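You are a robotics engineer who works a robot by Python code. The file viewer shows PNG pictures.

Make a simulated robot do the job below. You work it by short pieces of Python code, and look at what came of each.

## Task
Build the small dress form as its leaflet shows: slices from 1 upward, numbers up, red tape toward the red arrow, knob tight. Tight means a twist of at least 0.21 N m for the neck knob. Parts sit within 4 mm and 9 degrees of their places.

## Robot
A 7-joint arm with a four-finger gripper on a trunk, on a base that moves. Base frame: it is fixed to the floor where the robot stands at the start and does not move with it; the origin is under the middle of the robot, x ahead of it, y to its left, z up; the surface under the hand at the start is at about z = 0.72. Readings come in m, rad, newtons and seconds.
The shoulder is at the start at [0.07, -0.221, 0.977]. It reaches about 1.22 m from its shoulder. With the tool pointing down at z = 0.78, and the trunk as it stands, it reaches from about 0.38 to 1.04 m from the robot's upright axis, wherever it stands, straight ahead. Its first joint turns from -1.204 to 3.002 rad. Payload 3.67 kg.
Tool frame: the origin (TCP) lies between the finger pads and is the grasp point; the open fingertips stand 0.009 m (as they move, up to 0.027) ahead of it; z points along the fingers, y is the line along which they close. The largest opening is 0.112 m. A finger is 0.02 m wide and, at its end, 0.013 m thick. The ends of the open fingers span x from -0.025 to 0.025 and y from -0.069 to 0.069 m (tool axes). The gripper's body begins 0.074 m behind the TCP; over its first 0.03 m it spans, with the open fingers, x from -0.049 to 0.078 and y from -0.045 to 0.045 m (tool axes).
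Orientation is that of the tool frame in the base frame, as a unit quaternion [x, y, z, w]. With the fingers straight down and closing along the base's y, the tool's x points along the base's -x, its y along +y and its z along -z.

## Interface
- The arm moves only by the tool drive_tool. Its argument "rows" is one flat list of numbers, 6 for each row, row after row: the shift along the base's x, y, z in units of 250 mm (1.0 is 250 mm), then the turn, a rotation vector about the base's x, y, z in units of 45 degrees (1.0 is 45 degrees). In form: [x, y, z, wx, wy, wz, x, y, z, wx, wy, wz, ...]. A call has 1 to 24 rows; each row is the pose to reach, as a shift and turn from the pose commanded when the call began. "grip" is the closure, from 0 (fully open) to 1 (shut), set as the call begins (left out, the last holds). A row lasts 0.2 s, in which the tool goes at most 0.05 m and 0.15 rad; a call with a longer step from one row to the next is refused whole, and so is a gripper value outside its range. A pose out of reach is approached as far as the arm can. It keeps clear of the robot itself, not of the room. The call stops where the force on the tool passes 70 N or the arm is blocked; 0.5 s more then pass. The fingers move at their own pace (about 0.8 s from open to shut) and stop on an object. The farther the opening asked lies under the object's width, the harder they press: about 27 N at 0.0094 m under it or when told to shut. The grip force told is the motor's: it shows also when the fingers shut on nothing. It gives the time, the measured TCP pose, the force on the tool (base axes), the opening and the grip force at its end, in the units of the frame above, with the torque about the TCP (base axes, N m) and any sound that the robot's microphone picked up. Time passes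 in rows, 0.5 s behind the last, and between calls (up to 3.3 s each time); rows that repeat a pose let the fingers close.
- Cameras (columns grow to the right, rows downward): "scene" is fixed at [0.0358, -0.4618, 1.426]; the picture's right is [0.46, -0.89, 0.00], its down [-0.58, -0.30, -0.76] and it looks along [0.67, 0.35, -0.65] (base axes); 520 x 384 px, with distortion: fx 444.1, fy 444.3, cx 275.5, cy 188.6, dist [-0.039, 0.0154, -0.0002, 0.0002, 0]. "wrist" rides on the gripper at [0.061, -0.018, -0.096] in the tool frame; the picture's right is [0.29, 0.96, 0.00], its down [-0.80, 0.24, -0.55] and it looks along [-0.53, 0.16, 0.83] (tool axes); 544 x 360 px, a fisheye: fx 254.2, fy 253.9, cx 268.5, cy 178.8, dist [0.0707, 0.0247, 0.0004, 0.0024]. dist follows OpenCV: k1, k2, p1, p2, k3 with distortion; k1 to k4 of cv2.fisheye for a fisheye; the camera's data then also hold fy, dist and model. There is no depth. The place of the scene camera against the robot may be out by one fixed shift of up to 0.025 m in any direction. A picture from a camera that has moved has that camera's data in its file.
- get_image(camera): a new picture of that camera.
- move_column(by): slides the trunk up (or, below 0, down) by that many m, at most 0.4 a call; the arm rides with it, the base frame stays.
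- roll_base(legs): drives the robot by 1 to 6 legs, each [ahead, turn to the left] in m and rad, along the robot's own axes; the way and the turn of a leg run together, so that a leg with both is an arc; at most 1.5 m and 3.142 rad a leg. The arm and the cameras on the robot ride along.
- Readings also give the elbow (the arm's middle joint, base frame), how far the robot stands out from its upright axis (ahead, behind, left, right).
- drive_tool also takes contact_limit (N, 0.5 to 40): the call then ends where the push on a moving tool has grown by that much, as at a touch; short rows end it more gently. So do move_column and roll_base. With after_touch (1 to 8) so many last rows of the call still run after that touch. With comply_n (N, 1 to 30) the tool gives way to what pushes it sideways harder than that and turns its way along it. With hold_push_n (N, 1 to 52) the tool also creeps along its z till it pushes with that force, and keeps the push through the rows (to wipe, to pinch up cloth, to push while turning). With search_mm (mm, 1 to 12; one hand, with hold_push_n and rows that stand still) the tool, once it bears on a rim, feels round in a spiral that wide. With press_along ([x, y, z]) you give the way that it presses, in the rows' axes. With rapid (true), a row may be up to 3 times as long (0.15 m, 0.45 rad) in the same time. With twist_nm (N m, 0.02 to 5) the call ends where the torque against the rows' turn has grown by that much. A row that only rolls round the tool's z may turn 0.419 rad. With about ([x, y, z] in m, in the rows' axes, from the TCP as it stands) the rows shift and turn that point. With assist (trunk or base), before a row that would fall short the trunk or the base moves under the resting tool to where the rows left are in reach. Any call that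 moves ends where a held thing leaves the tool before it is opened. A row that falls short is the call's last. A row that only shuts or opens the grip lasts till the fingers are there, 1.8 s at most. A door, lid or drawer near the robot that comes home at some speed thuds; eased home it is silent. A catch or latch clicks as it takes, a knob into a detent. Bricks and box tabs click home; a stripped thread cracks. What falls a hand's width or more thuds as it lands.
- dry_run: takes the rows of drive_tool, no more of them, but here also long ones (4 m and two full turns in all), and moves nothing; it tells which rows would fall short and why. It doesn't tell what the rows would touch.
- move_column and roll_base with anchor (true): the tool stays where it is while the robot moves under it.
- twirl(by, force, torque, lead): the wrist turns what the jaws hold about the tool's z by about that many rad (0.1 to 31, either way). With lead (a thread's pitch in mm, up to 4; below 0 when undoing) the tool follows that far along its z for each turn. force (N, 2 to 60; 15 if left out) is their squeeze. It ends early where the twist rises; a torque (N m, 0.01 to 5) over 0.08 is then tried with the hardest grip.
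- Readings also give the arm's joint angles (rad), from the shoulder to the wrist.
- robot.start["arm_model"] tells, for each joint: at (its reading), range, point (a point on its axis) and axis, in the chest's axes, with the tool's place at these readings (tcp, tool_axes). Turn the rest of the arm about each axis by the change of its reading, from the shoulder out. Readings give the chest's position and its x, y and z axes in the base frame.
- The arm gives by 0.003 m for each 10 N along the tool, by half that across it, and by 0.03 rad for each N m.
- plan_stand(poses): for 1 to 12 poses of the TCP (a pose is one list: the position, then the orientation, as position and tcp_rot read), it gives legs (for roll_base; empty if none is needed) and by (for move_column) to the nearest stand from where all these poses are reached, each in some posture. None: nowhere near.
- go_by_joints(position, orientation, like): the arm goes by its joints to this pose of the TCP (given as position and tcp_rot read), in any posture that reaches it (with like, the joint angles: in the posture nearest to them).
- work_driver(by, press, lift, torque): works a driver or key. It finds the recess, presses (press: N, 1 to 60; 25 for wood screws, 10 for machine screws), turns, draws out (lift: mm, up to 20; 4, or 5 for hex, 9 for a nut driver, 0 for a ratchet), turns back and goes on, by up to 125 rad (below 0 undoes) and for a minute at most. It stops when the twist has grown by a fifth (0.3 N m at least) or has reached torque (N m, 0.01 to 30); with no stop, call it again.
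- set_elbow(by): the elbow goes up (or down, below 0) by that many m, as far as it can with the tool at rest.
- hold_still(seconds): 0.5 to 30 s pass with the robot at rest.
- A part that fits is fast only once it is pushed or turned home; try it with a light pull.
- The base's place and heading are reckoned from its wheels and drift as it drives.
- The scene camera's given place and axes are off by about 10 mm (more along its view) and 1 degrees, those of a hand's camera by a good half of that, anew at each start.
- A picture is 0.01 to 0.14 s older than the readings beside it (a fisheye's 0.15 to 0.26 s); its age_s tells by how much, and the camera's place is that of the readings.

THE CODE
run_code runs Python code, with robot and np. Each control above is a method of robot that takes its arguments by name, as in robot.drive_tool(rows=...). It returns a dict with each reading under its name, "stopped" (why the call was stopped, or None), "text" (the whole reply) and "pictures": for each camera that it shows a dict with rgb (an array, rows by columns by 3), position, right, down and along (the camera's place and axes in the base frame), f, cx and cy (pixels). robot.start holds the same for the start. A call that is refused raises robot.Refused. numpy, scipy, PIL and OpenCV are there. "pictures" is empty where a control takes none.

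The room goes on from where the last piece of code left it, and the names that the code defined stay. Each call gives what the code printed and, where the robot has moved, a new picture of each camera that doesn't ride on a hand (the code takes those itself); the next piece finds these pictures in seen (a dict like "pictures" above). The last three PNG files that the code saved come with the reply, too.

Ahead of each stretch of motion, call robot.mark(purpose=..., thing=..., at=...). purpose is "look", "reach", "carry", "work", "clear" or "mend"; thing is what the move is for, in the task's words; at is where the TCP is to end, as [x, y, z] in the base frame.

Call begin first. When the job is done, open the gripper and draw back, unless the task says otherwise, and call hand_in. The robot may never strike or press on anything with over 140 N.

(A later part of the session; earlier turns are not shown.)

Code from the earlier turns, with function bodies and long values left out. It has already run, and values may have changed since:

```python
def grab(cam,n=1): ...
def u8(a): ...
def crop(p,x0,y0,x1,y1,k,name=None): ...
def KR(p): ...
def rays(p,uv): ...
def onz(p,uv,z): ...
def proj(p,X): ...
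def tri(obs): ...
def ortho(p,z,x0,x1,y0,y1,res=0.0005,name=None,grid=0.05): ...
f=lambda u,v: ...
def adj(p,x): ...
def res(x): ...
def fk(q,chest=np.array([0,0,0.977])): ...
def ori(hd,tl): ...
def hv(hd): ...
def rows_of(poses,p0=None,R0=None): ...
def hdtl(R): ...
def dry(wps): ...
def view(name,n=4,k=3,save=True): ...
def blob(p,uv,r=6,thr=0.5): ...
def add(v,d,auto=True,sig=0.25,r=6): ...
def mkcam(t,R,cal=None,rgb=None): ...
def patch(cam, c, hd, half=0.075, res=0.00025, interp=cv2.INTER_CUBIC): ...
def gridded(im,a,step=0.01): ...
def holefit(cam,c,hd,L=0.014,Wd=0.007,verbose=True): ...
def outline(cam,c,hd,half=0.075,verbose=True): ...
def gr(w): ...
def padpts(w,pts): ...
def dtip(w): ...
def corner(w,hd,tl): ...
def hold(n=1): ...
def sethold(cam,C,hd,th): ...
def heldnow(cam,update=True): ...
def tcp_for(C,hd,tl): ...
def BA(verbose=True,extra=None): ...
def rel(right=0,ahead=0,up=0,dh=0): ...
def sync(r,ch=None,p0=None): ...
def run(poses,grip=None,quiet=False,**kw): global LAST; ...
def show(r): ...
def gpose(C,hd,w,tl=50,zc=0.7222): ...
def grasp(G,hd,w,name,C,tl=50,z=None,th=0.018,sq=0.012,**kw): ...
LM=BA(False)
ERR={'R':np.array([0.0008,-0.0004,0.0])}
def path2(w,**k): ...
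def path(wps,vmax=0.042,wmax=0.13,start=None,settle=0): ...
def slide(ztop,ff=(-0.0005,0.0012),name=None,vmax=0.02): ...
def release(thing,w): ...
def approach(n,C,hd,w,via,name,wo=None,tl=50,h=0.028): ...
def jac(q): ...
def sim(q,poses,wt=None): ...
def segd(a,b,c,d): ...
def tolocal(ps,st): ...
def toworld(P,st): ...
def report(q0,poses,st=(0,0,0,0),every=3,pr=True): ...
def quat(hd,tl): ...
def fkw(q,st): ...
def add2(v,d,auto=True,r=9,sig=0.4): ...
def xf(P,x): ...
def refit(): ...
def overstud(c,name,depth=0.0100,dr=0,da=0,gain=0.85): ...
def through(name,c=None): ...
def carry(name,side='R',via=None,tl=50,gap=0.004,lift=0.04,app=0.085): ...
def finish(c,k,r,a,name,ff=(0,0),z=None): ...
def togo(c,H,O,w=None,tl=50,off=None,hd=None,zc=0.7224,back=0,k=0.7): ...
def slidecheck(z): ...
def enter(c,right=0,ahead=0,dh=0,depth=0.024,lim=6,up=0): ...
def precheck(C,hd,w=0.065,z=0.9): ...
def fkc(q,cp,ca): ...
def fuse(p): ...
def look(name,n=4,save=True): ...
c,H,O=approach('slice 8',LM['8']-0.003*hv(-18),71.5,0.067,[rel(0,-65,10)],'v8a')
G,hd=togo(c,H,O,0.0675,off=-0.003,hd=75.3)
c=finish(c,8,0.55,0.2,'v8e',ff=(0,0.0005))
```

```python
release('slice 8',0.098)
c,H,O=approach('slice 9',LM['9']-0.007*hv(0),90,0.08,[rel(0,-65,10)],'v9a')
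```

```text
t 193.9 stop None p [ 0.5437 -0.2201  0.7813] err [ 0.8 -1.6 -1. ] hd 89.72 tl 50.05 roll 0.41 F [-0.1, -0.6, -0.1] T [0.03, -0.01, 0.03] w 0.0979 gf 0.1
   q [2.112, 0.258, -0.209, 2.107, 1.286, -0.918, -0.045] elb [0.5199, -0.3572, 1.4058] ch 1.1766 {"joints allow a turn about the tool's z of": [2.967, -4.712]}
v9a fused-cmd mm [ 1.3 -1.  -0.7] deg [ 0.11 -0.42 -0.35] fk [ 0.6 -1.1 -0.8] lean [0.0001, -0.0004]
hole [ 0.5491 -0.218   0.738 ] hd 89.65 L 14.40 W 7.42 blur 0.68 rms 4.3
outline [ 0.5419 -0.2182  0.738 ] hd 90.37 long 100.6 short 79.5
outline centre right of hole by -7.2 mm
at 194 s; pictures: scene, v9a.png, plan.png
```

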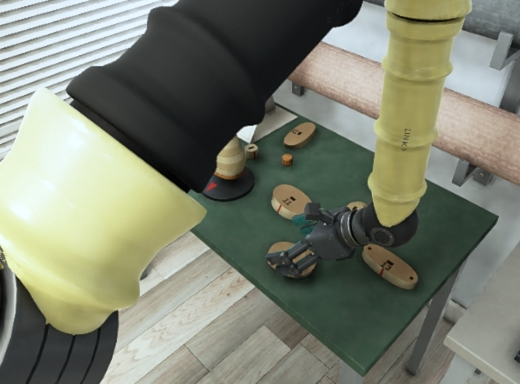

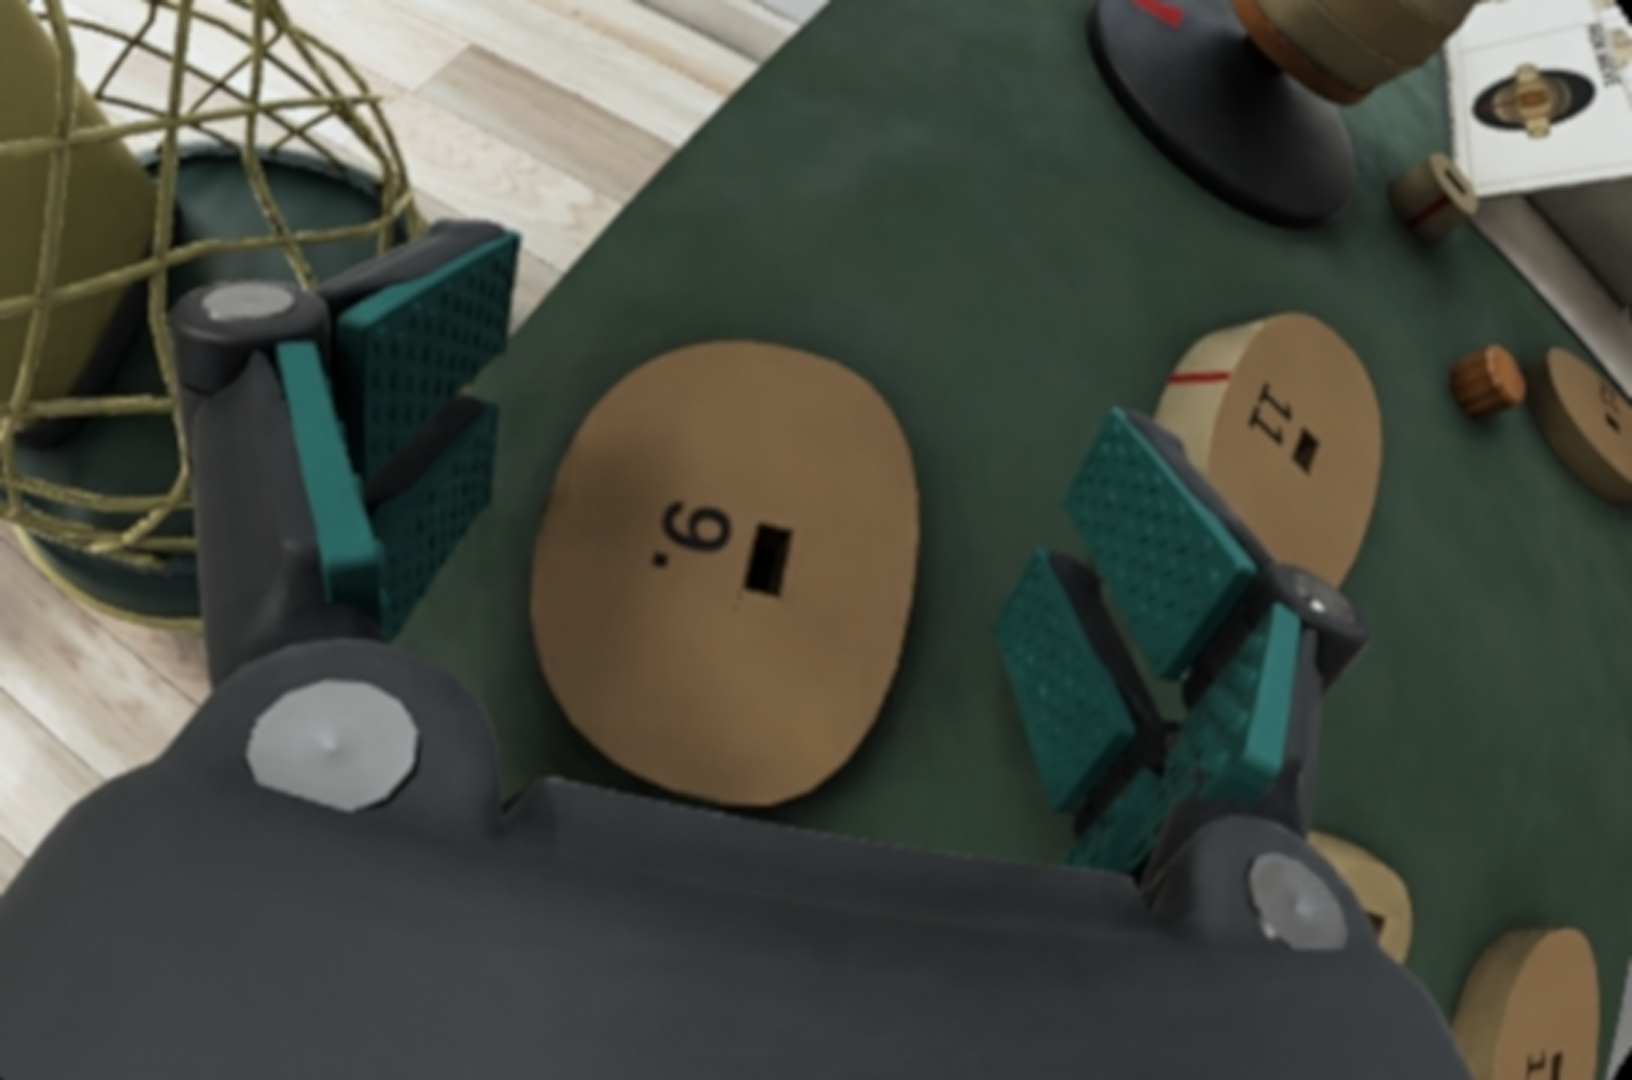

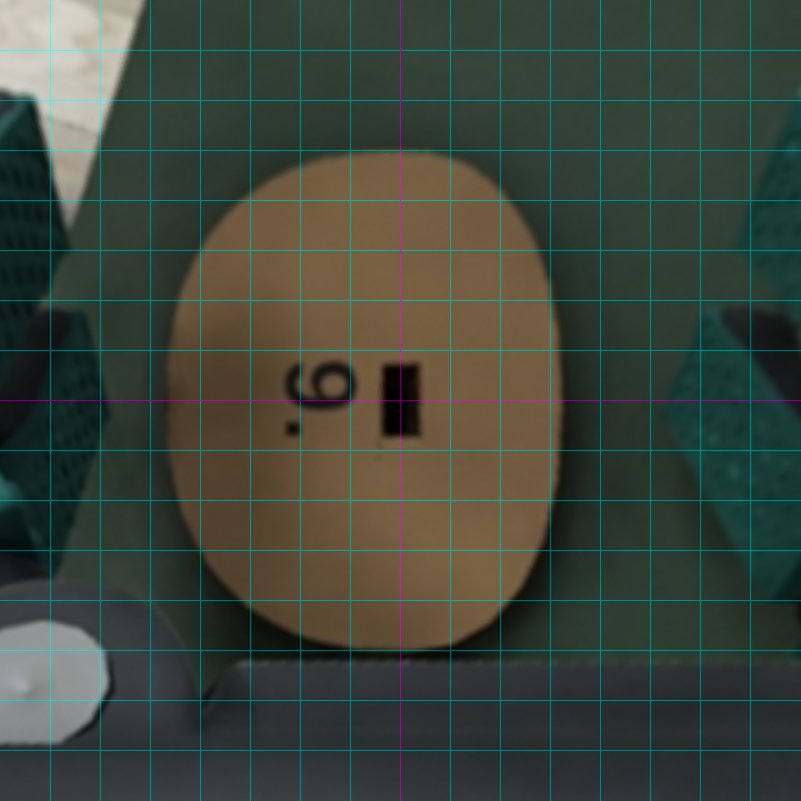

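```python
G,hd=togo(c,H,O,0.0785,off=-0.0072,hd=90.3)
c=grasp(G,hd,0.0785,'v9b',H[0])
ERR['R']=np.array([0.0005,-0.0003,0.0])
if c is not None:
    robot.mark(purpose='carry',thing='slice 9',at=[0.695,0.035,0.957])
    c=carry('v9c'); slidecheck(0.94)
```

```text
t 195.6 stop None p [ 0.541  -0.2177  0.7547] err [-0.  -0.7 -0.4] hd 90.19 tl 50.16 roll 0.36 F [0.3, 0.6, -0.8] T [0.03, -0.03, 0.02] w 0.0784 gf 26.7
   q [2.054, 0.265, -0.192, 2.079, 1.304, -0.911, -0.08] elb [0.5335, -0.3569, 1.3794] ch 1.1769 {'mean force': [-0.06, 0.02, 0.53], "joints allow a turn about the tool's z of": [3.142, -4.712]}
v9b fused-cmd mm [ 0.6 -0.6 -0.2] deg [ 0.17 -0.4  -0.19] fk [ 0.4 -0.6 -0.2] lean [0.0001, -0.0003]
hole [ 0.5489 -0.2173  0.738 ] hd 89.57 L 14.55 W 7.61 blur 0.58 rms 7.3
held {'H': array([-0.0129,  0.0071,  0.0111]), 'ax': array([0.6404, 0.0094, 0.768 ]), 'n': array([ 0.768 ,  0.007 , -0.6405]), 'th': 0.018, 'dz': np.float64(-0.016312351458465102)}
t 199.7 stop None p [0.6948 0.0366 1.101 ] err [ 0.   1.1 -1.8] hd 72.13 tl 50.14 roll 0.36 F [-0.4, -0.2, -0.8] T [-0.02, 0.01, 0.03] w 0.0784 gf 26.8
   q [2.667, -0.143, 0.091, 2.053, 1.518, -0.829, 0.806] elb [0.3378, -0.1424, 1.6172] ch 1.1761 {"joints allow a turn about the tool's z of": [2.094, -6.109]}
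v9c fused-cmd mm [ 0.8  0.3 -1.5] deg [ 0.05 -0.39 -0.03] fk [ 0.7 -1.1 -0.1] lean [0.0003, 0.0001]
hole top [0.7025 0.0338 1.0844] stud rel: right -0.18 ahead -0.66 up -20.55
slide: q [ 2.41 -0.13  0.1   2.05  1.74 -0.78  0.47] forearm 0.174 err 0.000 margin 0.26
at 200 s; pictures: scene, v9b.png, thr.png
```

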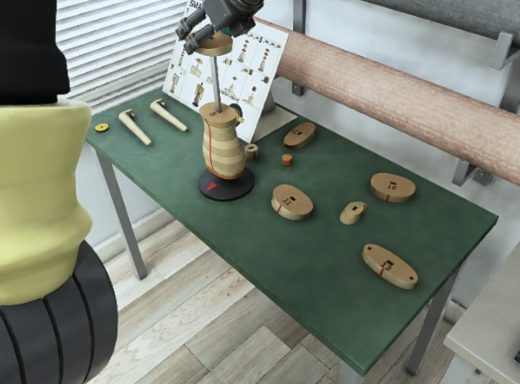

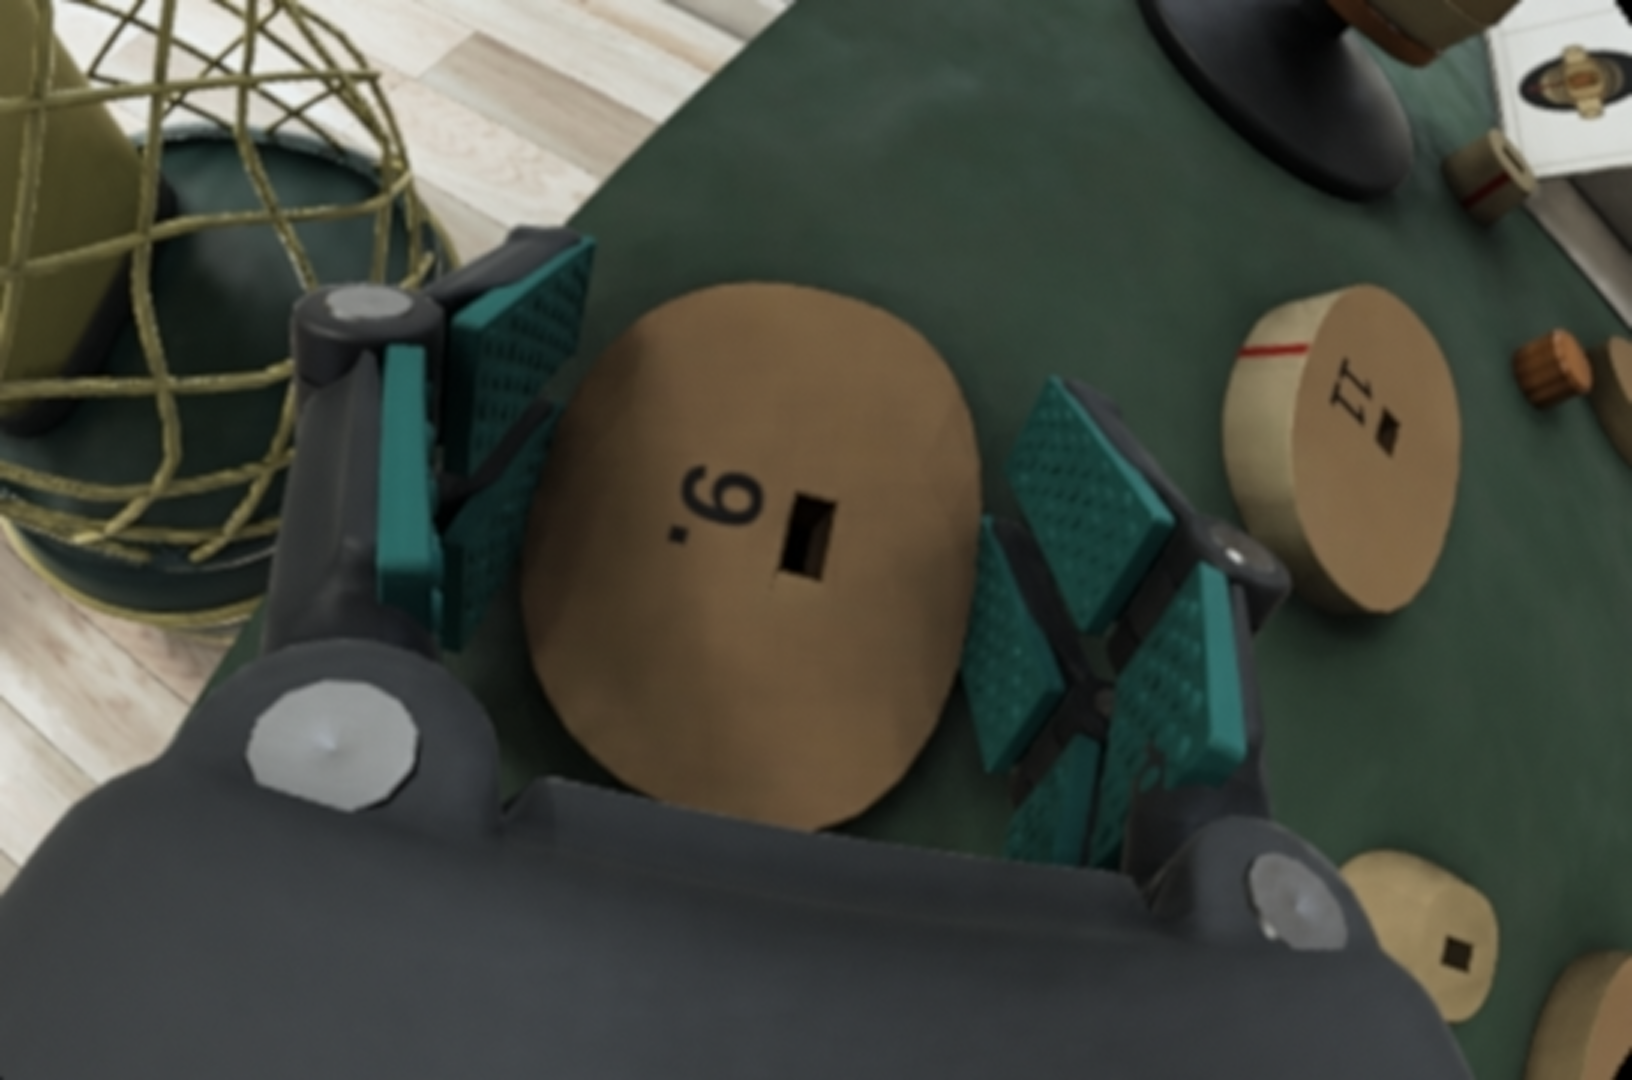

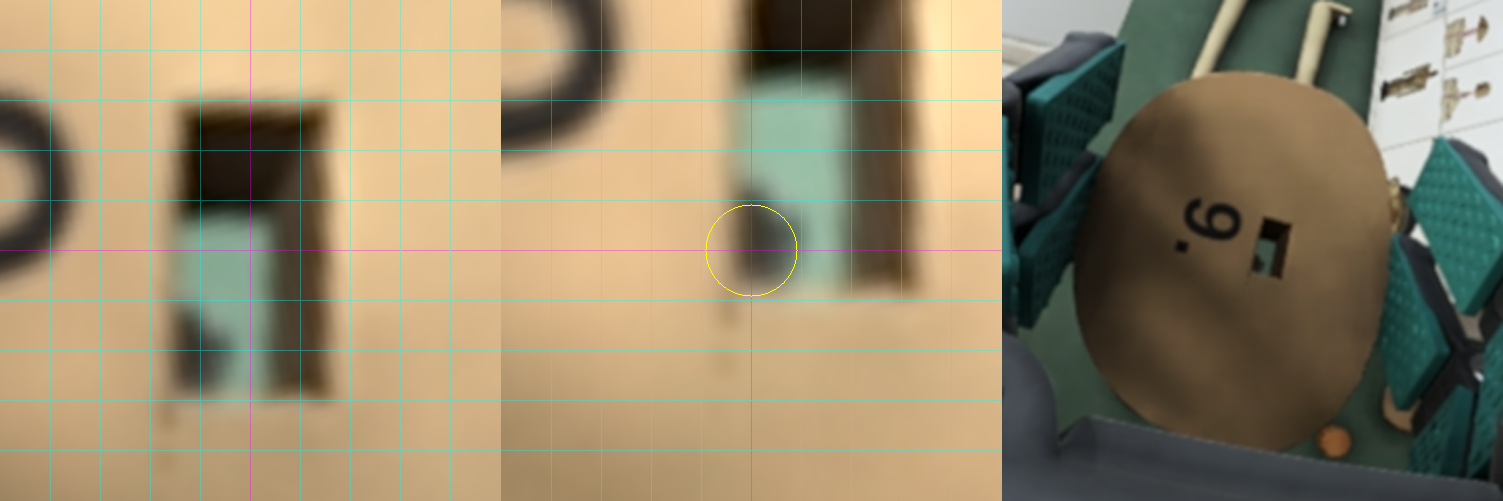

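```python
c=finish(c,9,-0.1,0.1,'v9d',ff=(0,0.0005))
ok=precheck(LM['10'],91,z=0.975)
```

```text
t 201.7 stop None p [0.6952 0.0368 1.076 ] err [ 0.5  1.2 -0.3] hd 71.99 tl 50.34 roll 0.44 F [1.6, 0.7, 0.2] T [0.03, -0.03, 0.02] w 0.0784 gf 26.2
   q [2.627, -0.133, 0.101, 2.061, 1.557, -0.806, 0.74] elb [0.3559, -0.143, 1.6073] ch 1.1761 {"joints allow a turn about the tool's z of": [2.094, -6.109]}
t 203.9 stop None p [0.6963 0.0358 0.9555] err [ 1.6 -0.  -1.7] hd 72.17 tl 50.20 roll 0.28 F [0.4, 0.1, -0.2] T [-0.01, -0.02, 0.04] w 0.0779 gf 26.5
   q [2.409, -0.093, 0.126, 2.049, 1.731, -0.747, 0.45] elb [0.4437, -0.1648, 1.5354] ch 1.1761 {"joints allow a turn about the tool's z of": [2.618, -1.745]}
v9d fused-cmd mm [ 1.2 -0.3 -0.3] deg [ 0.09 -0.42  0.  ] fk [ 0.7 -1.8 -1.1] lean [0.0, -0.0001]
top at [0.7029 0.0336 0.9399] wanted 0.94
sim q end [ 2.44 -0.16  0.07  2.04  1.71 -0.83  0.53] forearm 0.181 err 0.000 margin 0.23
every row is in reach
at 204 s; pictures: scene, v9d.png, sc.png
```

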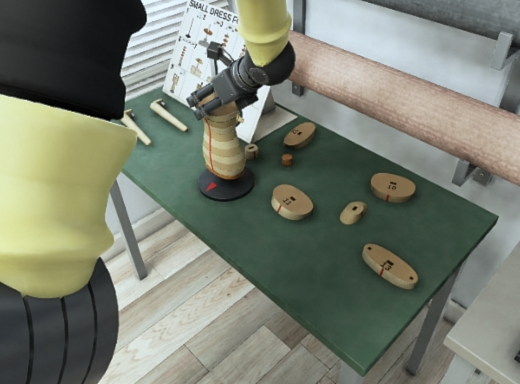

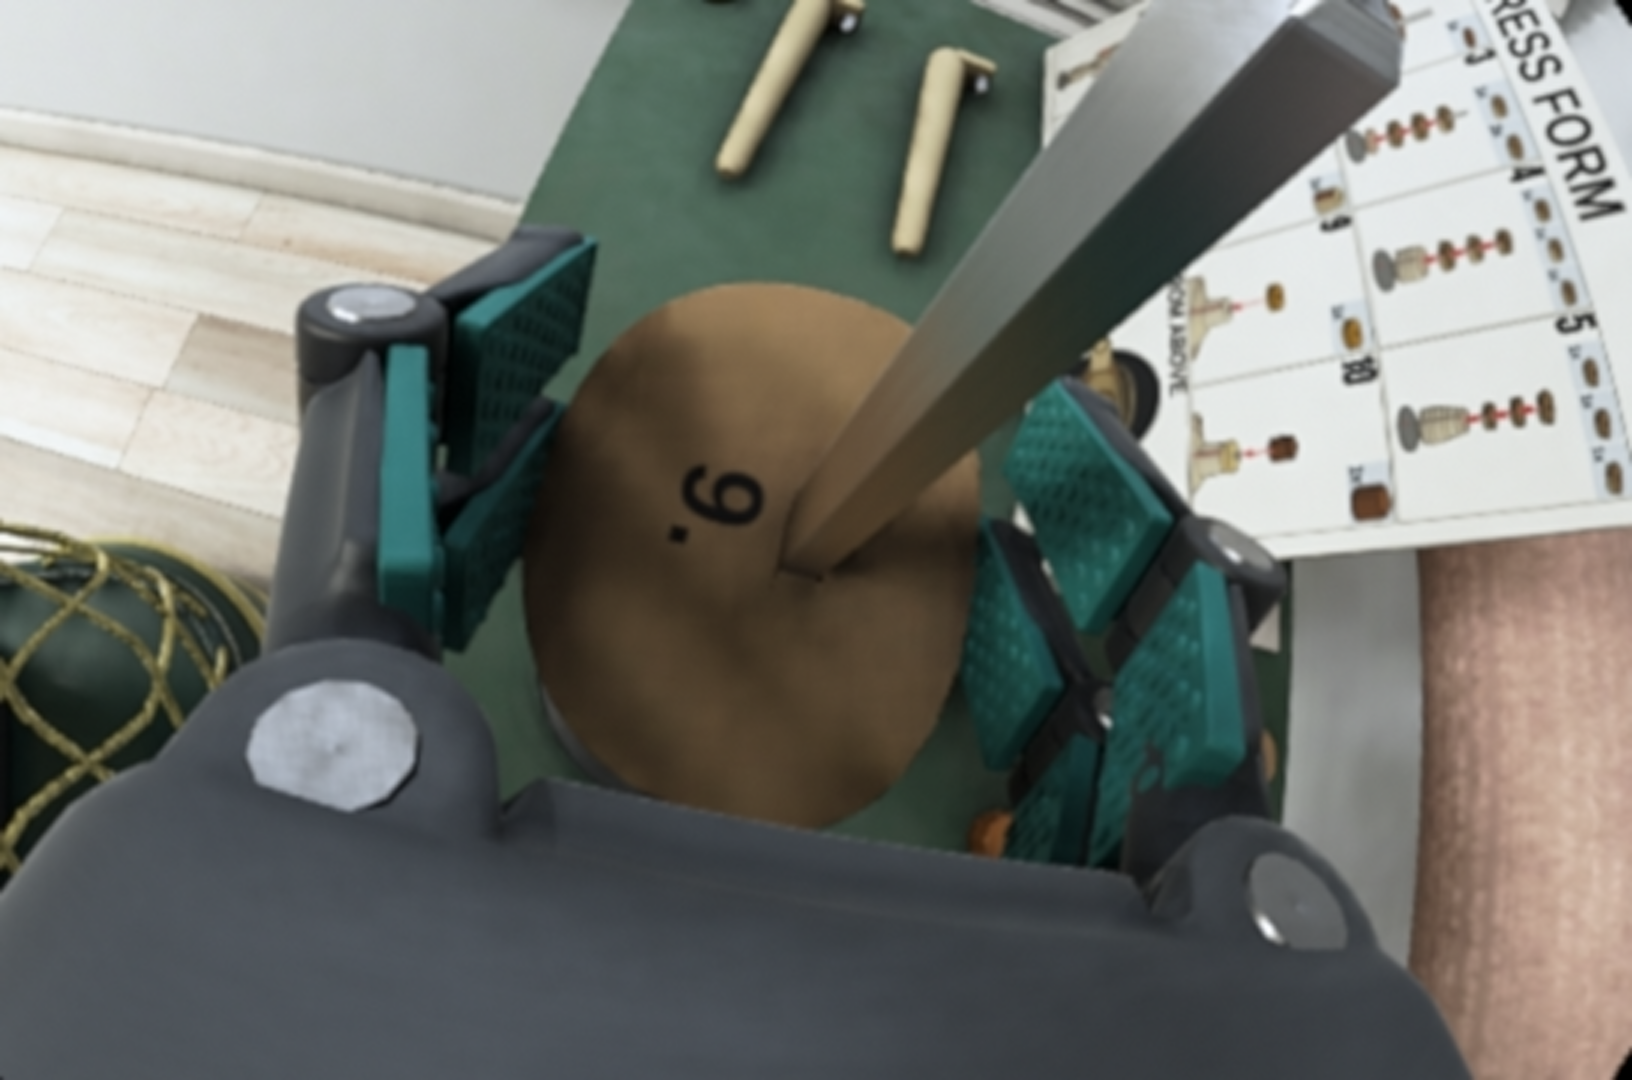

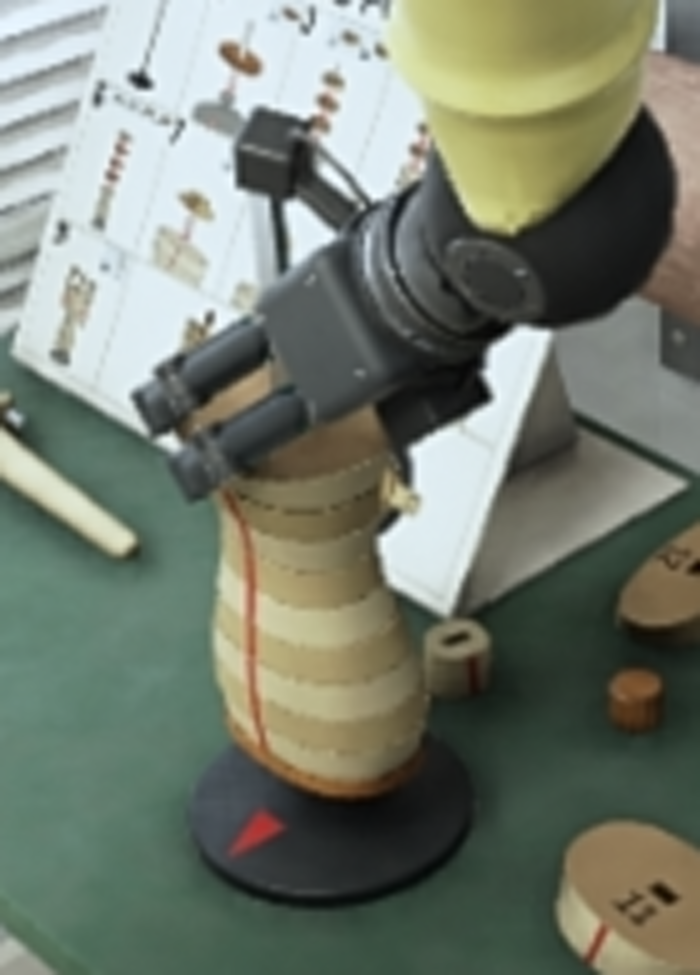

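```python
release('slice 9',0.097)
c,H,O=approach('slice 10',LM['10']-0.0075*hv(1),91,0.08,[rel(0,-65,10)],'v10a')
```

```text
t 208.4 stop None p [ 0.8507 -0.3366  0.7814] err [ 0.2 -0.5 -0.9] hd 90.98 tl 49.94 roll 0.19 F [0.4, 0.1, -0.1] T [-0.04, -0.02, -0.03] w 0.097 gf 0.0
   q [1.848, 0.253, -0.241, 1.192, 1.025, -1.3, 0.586] elb [0.5655, -0.3545, 1.2802] ch 1.1765 {"joints allow a turn about the tool's z of": [2.443, -4.363]}
v10a fused-cmd mm [ 0.5 -0.2 -0.3] deg [-0.01 -0.14 -0.04] fk [-0.1 -0.4  0. ] lean [0.0002, -0.0005]
hole [ 0.8574 -0.3356  0.738 ] hd 90.36 L 14.62 W 7.43 blur 0.69 rms 6.6
outline [ 0.8522 -0.3354  0.738 ] hd 91.56 long 104.4 short 79.1
outline centre right of hole by -5.2 mm
at 208 s; pictures: scene, v10a.png, plan.png
```

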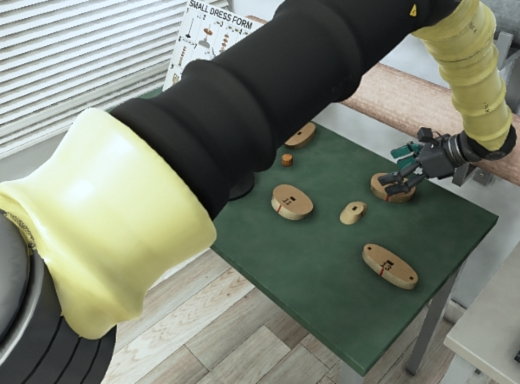

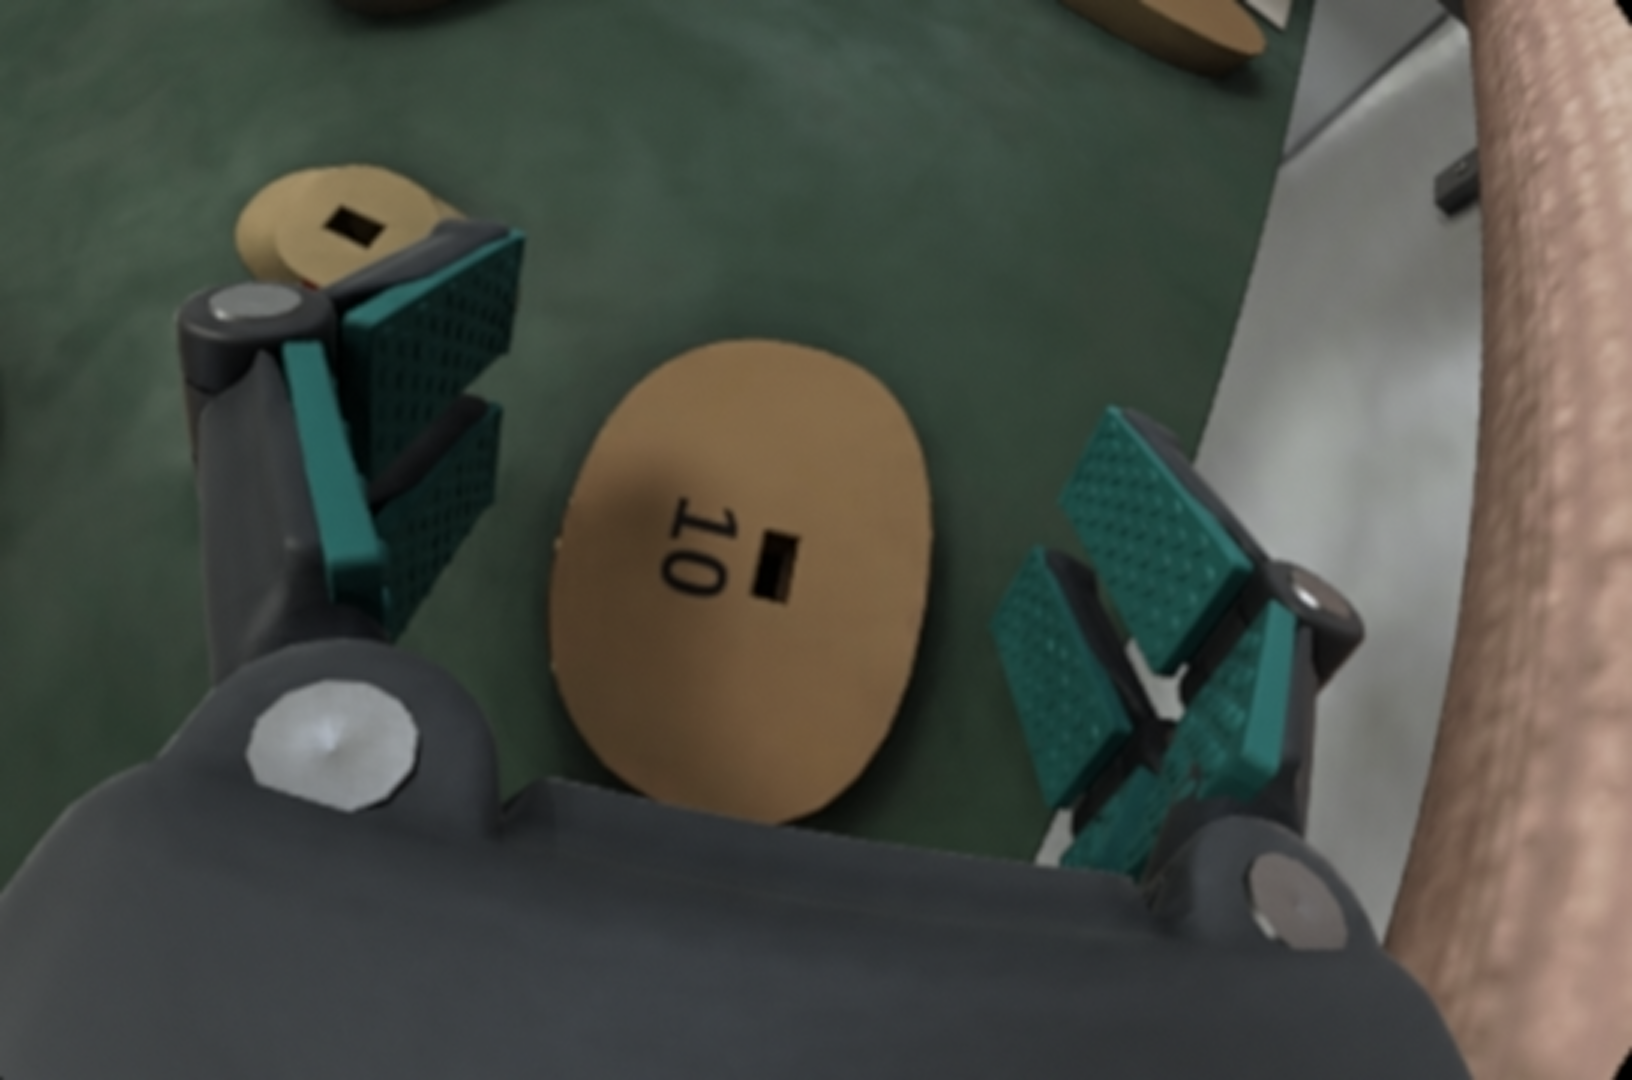

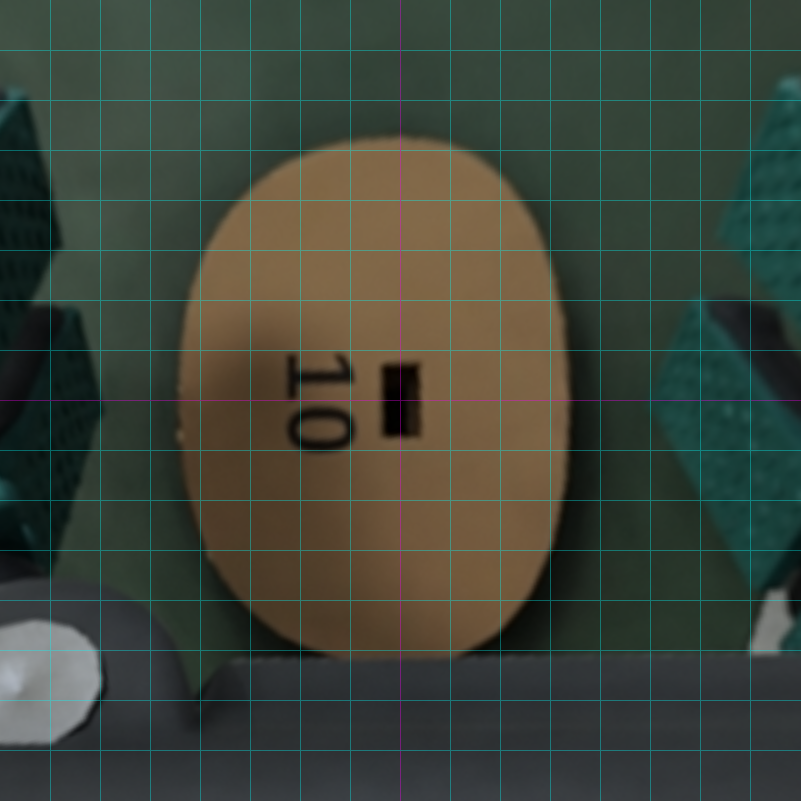

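```python
G,hd=togo(c,H,O,0.080,off=-0.0061,hd=91.0)
c=grasp(G,hd,0.080,'v10b',H[0])
ERR['R']=np.array([0.0006,-0.0001,-0.0007])
if c is not None:
    robot.mark(purpose='carry',thing='slice 10',at=[0.696,0.035,0.975])
    c=carry('v10c'); slidecheck(0.958)
```

```text
t 210.3 stop None p [ 0.8502 -0.3361  0.7539] err [-0.8 -1.1 -0.8] hd 90.91 tl 50.12 roll 0.16 F [-0.1, -1.1, 1.9] T [0.02, 0.0, -0.01] w 0.0796 gf 27.0
   q [1.803, 0.26, -0.222, 1.161, 1.026, -1.288, 0.579] elb [0.5693, -0.357, 1.2565] ch 1.177 {'mean force': [-0.02, -0.15, 0.37], "joints allow a turn about the tool's z of": [2.443, -4.363]}
v10b fused-cmd mm [-0.3 -0.8 -0.5] deg [ 0.08 -0.15 -0.06] fk [ 0.6 -0.8 -1.6] lean [0.0003, -0.0006]
hole [ 0.8573 -0.3363  0.738 ] hd 90.84 L 14.59 W 7.56 blur 0.58 rms 9.4
held {'H': array([-0.0128,  0.0066,  0.0098]), 'ax': array([0.6417, 0.0017, 0.767 ]), 'n': array([ 0.767 ,  0.0026, -0.6417]), 'th': 0.018, 'dz': np.float64(-0.016312351458465102)}
t 214.7 stop None p [0.6958 0.0366 1.1017] err [ 0.3  0.6 -1. ] hd 72.20 tl 49.70 roll 0.10 F [-0.3, 0.5, 0.5] T [0.02, 0.0, -0.02] w 0.0796 gf 27.3
   q [2.67, -0.148, 0.089, 2.049, 1.508, -0.831, 0.822] elb [0.3393, -0.1405, 1.6165] ch 1.1762 {"joints allow a turn about the tool's z of": [2.094, -6.109]}
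v10c fused-cmd mm [ 0.5 -0.2 -0.4] deg [-0.27 -0.05  0.02] fk [ 1.4 -0.1 -1. ] lean [0.0003, 0.0001]
hole top [0.7021 0.033  1.0862] stud rel: right -0.02 ahead 0.19 up -22.34
slide: q [ 2.45 -0.13  0.1   2.05  1.71 -0.78  0.51] forearm 0.178 err 0.000 margin 0.26
at 215 s; pictures: scene, v10b.png, thr.png
```

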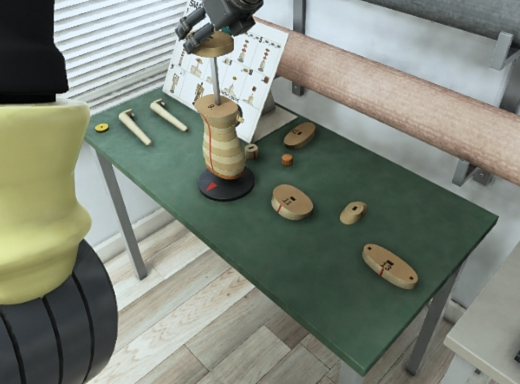

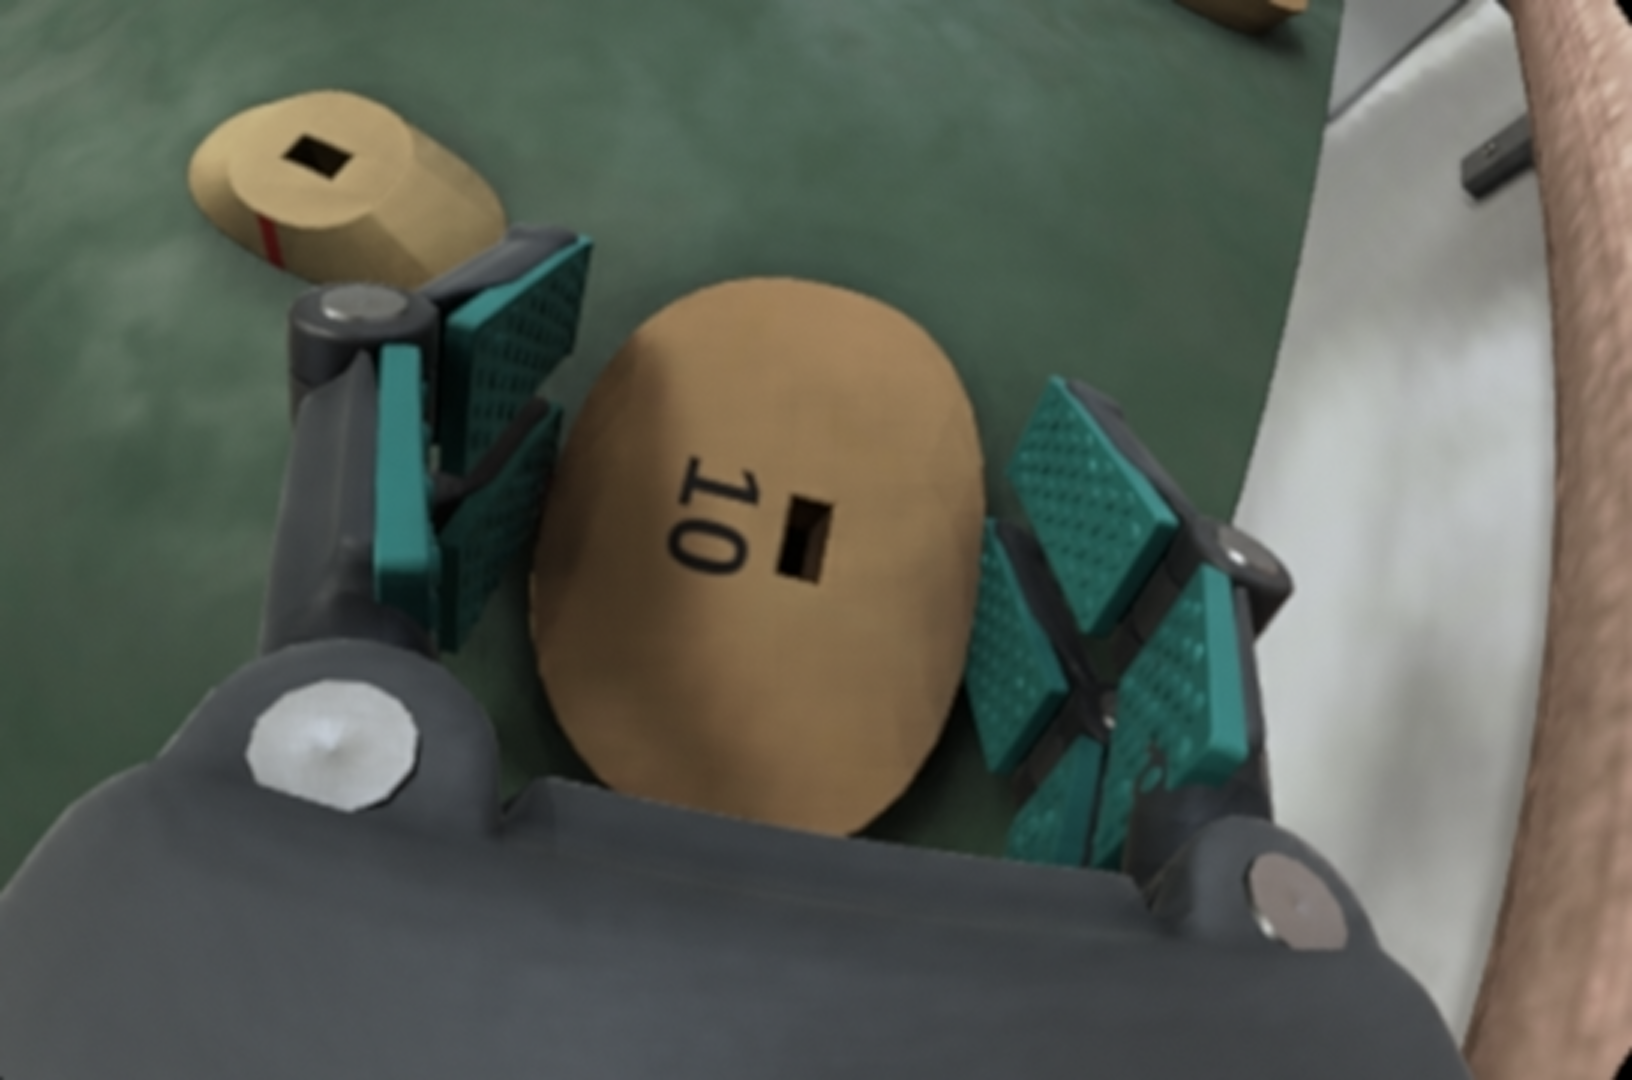

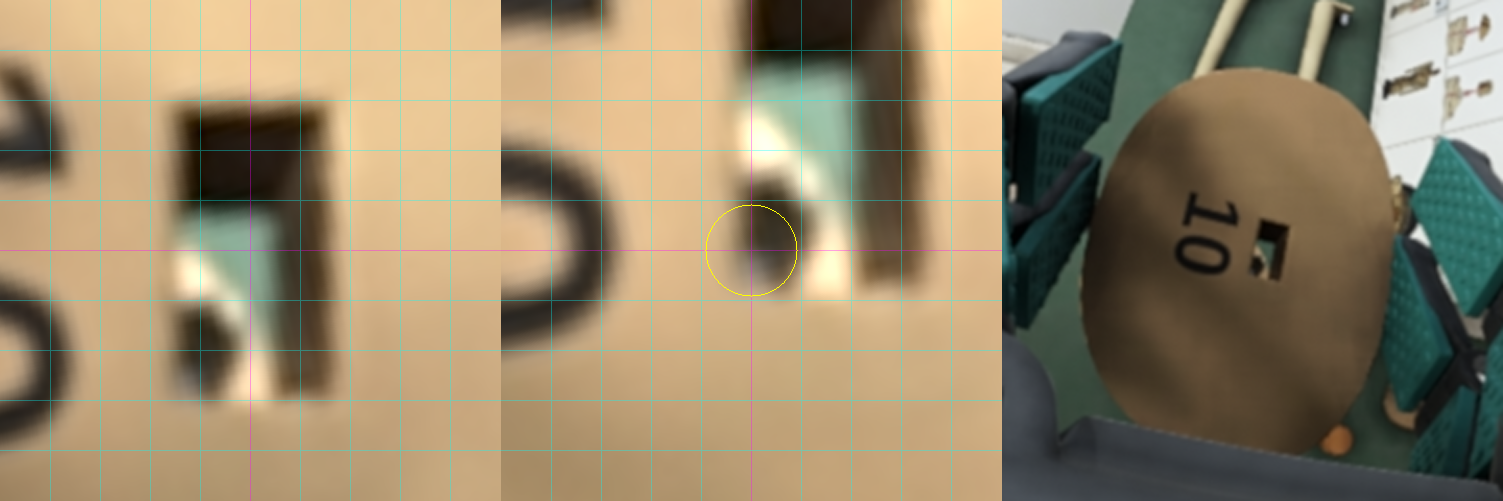

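```python
c=finish(c,10,0.4,0.5,'v10d',ff=(0,0.0005))
ok=precheck(LM['11'],65,z=0.993)
```

```text
t 216.8 stop None p [0.6962 0.0361 1.0735] err [ 0.2 -0.2 -0.8] hd 72.13 tl 49.87 roll 0.04 F [-0.2, 1.3, -0.5] T [0.05, 0.0, -0.01] w 0.0796 gf 26.8
   q [2.621, -0.136, 0.099, 2.054, 1.548, -0.806, 0.754] elb [0.3591, -0.1419, 1.6043] ch 1.1763 {"joints allow a turn about the tool's z of": [2.269, -6.109]}
t 218.9 stop None p [0.6972 0.0362 0.9733] err [ 1.2 -0.3 -1. ] hd 72.13 tl 49.87 roll 0.04 F [-0.6, 0.1, -0.3] T [0.01, 0.04, -0.01] w 0.0796 gf 27.1
   q [2.44, -0.101, 0.124, 2.049, 1.696, -0.747, 0.508] elb [0.4311, -0.162, 1.5451] ch 1.1762 {"joints allow a turn about the tool's z of": [2.443, -1.92]}
v10d fused-cmd mm [ 0.7 -0.7 -1.3] deg [-0.19  0.02 -0.02] fk [ 1.8 -1.2 -0.5] lean [0.0001, -0.0002]
top at [0.7028 0.0331 0.9569] wanted 0.958
sim q end [ 2.47 -0.12  0.1   2.04  1.66 -0.78  0.57] forearm 0.187 err 0.000 margin 0.26
every row is in reach
at 219 s; pictures: scene, v10d.png, sc.png
```

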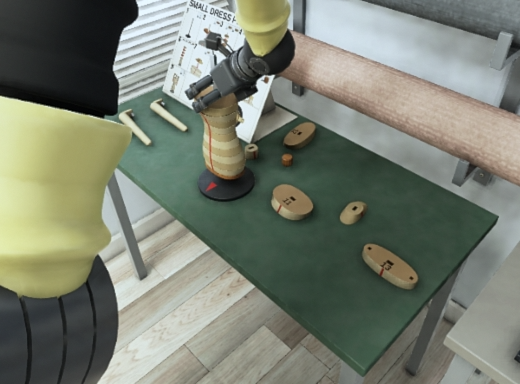

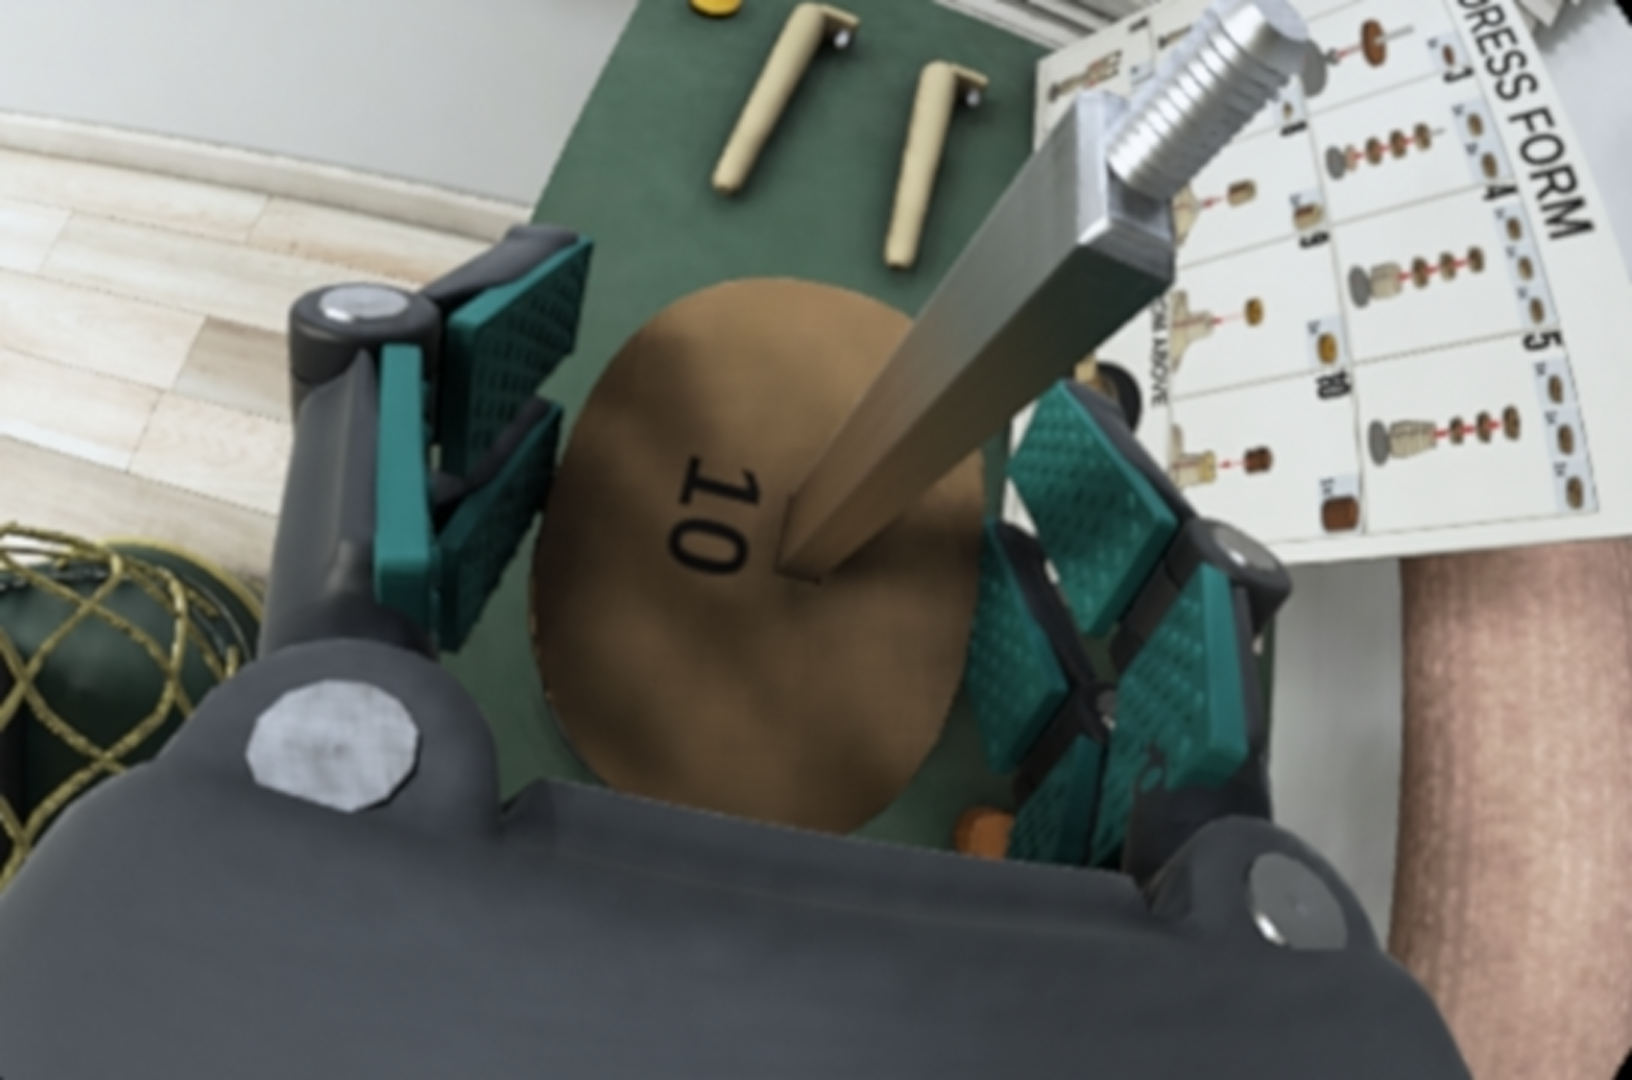

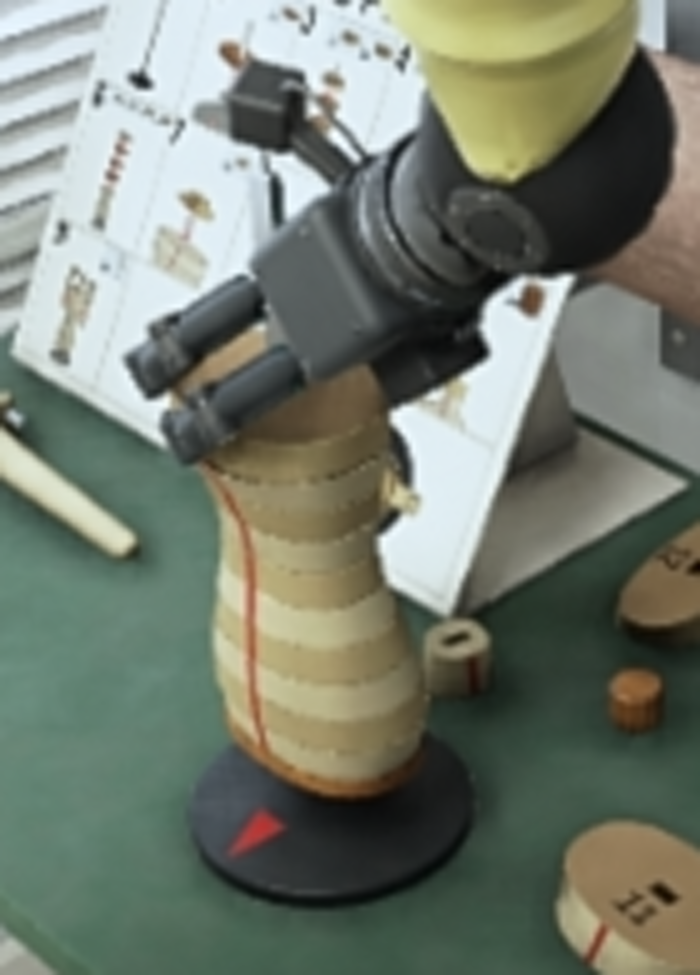

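```python
release('slice 10',0.096)
c,H,O=approach('slice 11',LM['11']-0.0045*hv(-25),65,0.077,[rel(0,-70,8)],'v11a')
```

```text
t 222.4 stop None p [ 0.7001 -0.1434  0.7811] err [ 1.3  0.9 -1.7] hd 64.98 tl 50.28 roll -0.11 F [-0.4, -0.7, 0.0] T [0.0, -0.03, 0.01] w 0.0963 gf 0.1
   q [2.082, 0.133, -0.066, 1.967, 1.775, -0.841, 0.14] elb [0.5408, -0.2887, 1.3938] ch 1.1765 {"joints allow a turn about the tool's z of": [2.967, -3.316]}
v11a fused-cmd mm [ 1.4  0.7 -1.1] deg [ 0.19 -0.01 -0.04] fk [-0.8 -1.1 -0.2] lean [0.0, -0.0003]
hole [ 0.7025 -0.145   0.738 ] hd 64.17 L 14.63 W 7.35 blur 0.73 rms 5.4
outline [ 0.7    -0.1409  0.738 ] hd 62.15 long 108.0 short 74.7
outline centre right of hole by -4.0 mm
at 222 s; pictures: scene, v11a.png, plan.png
```

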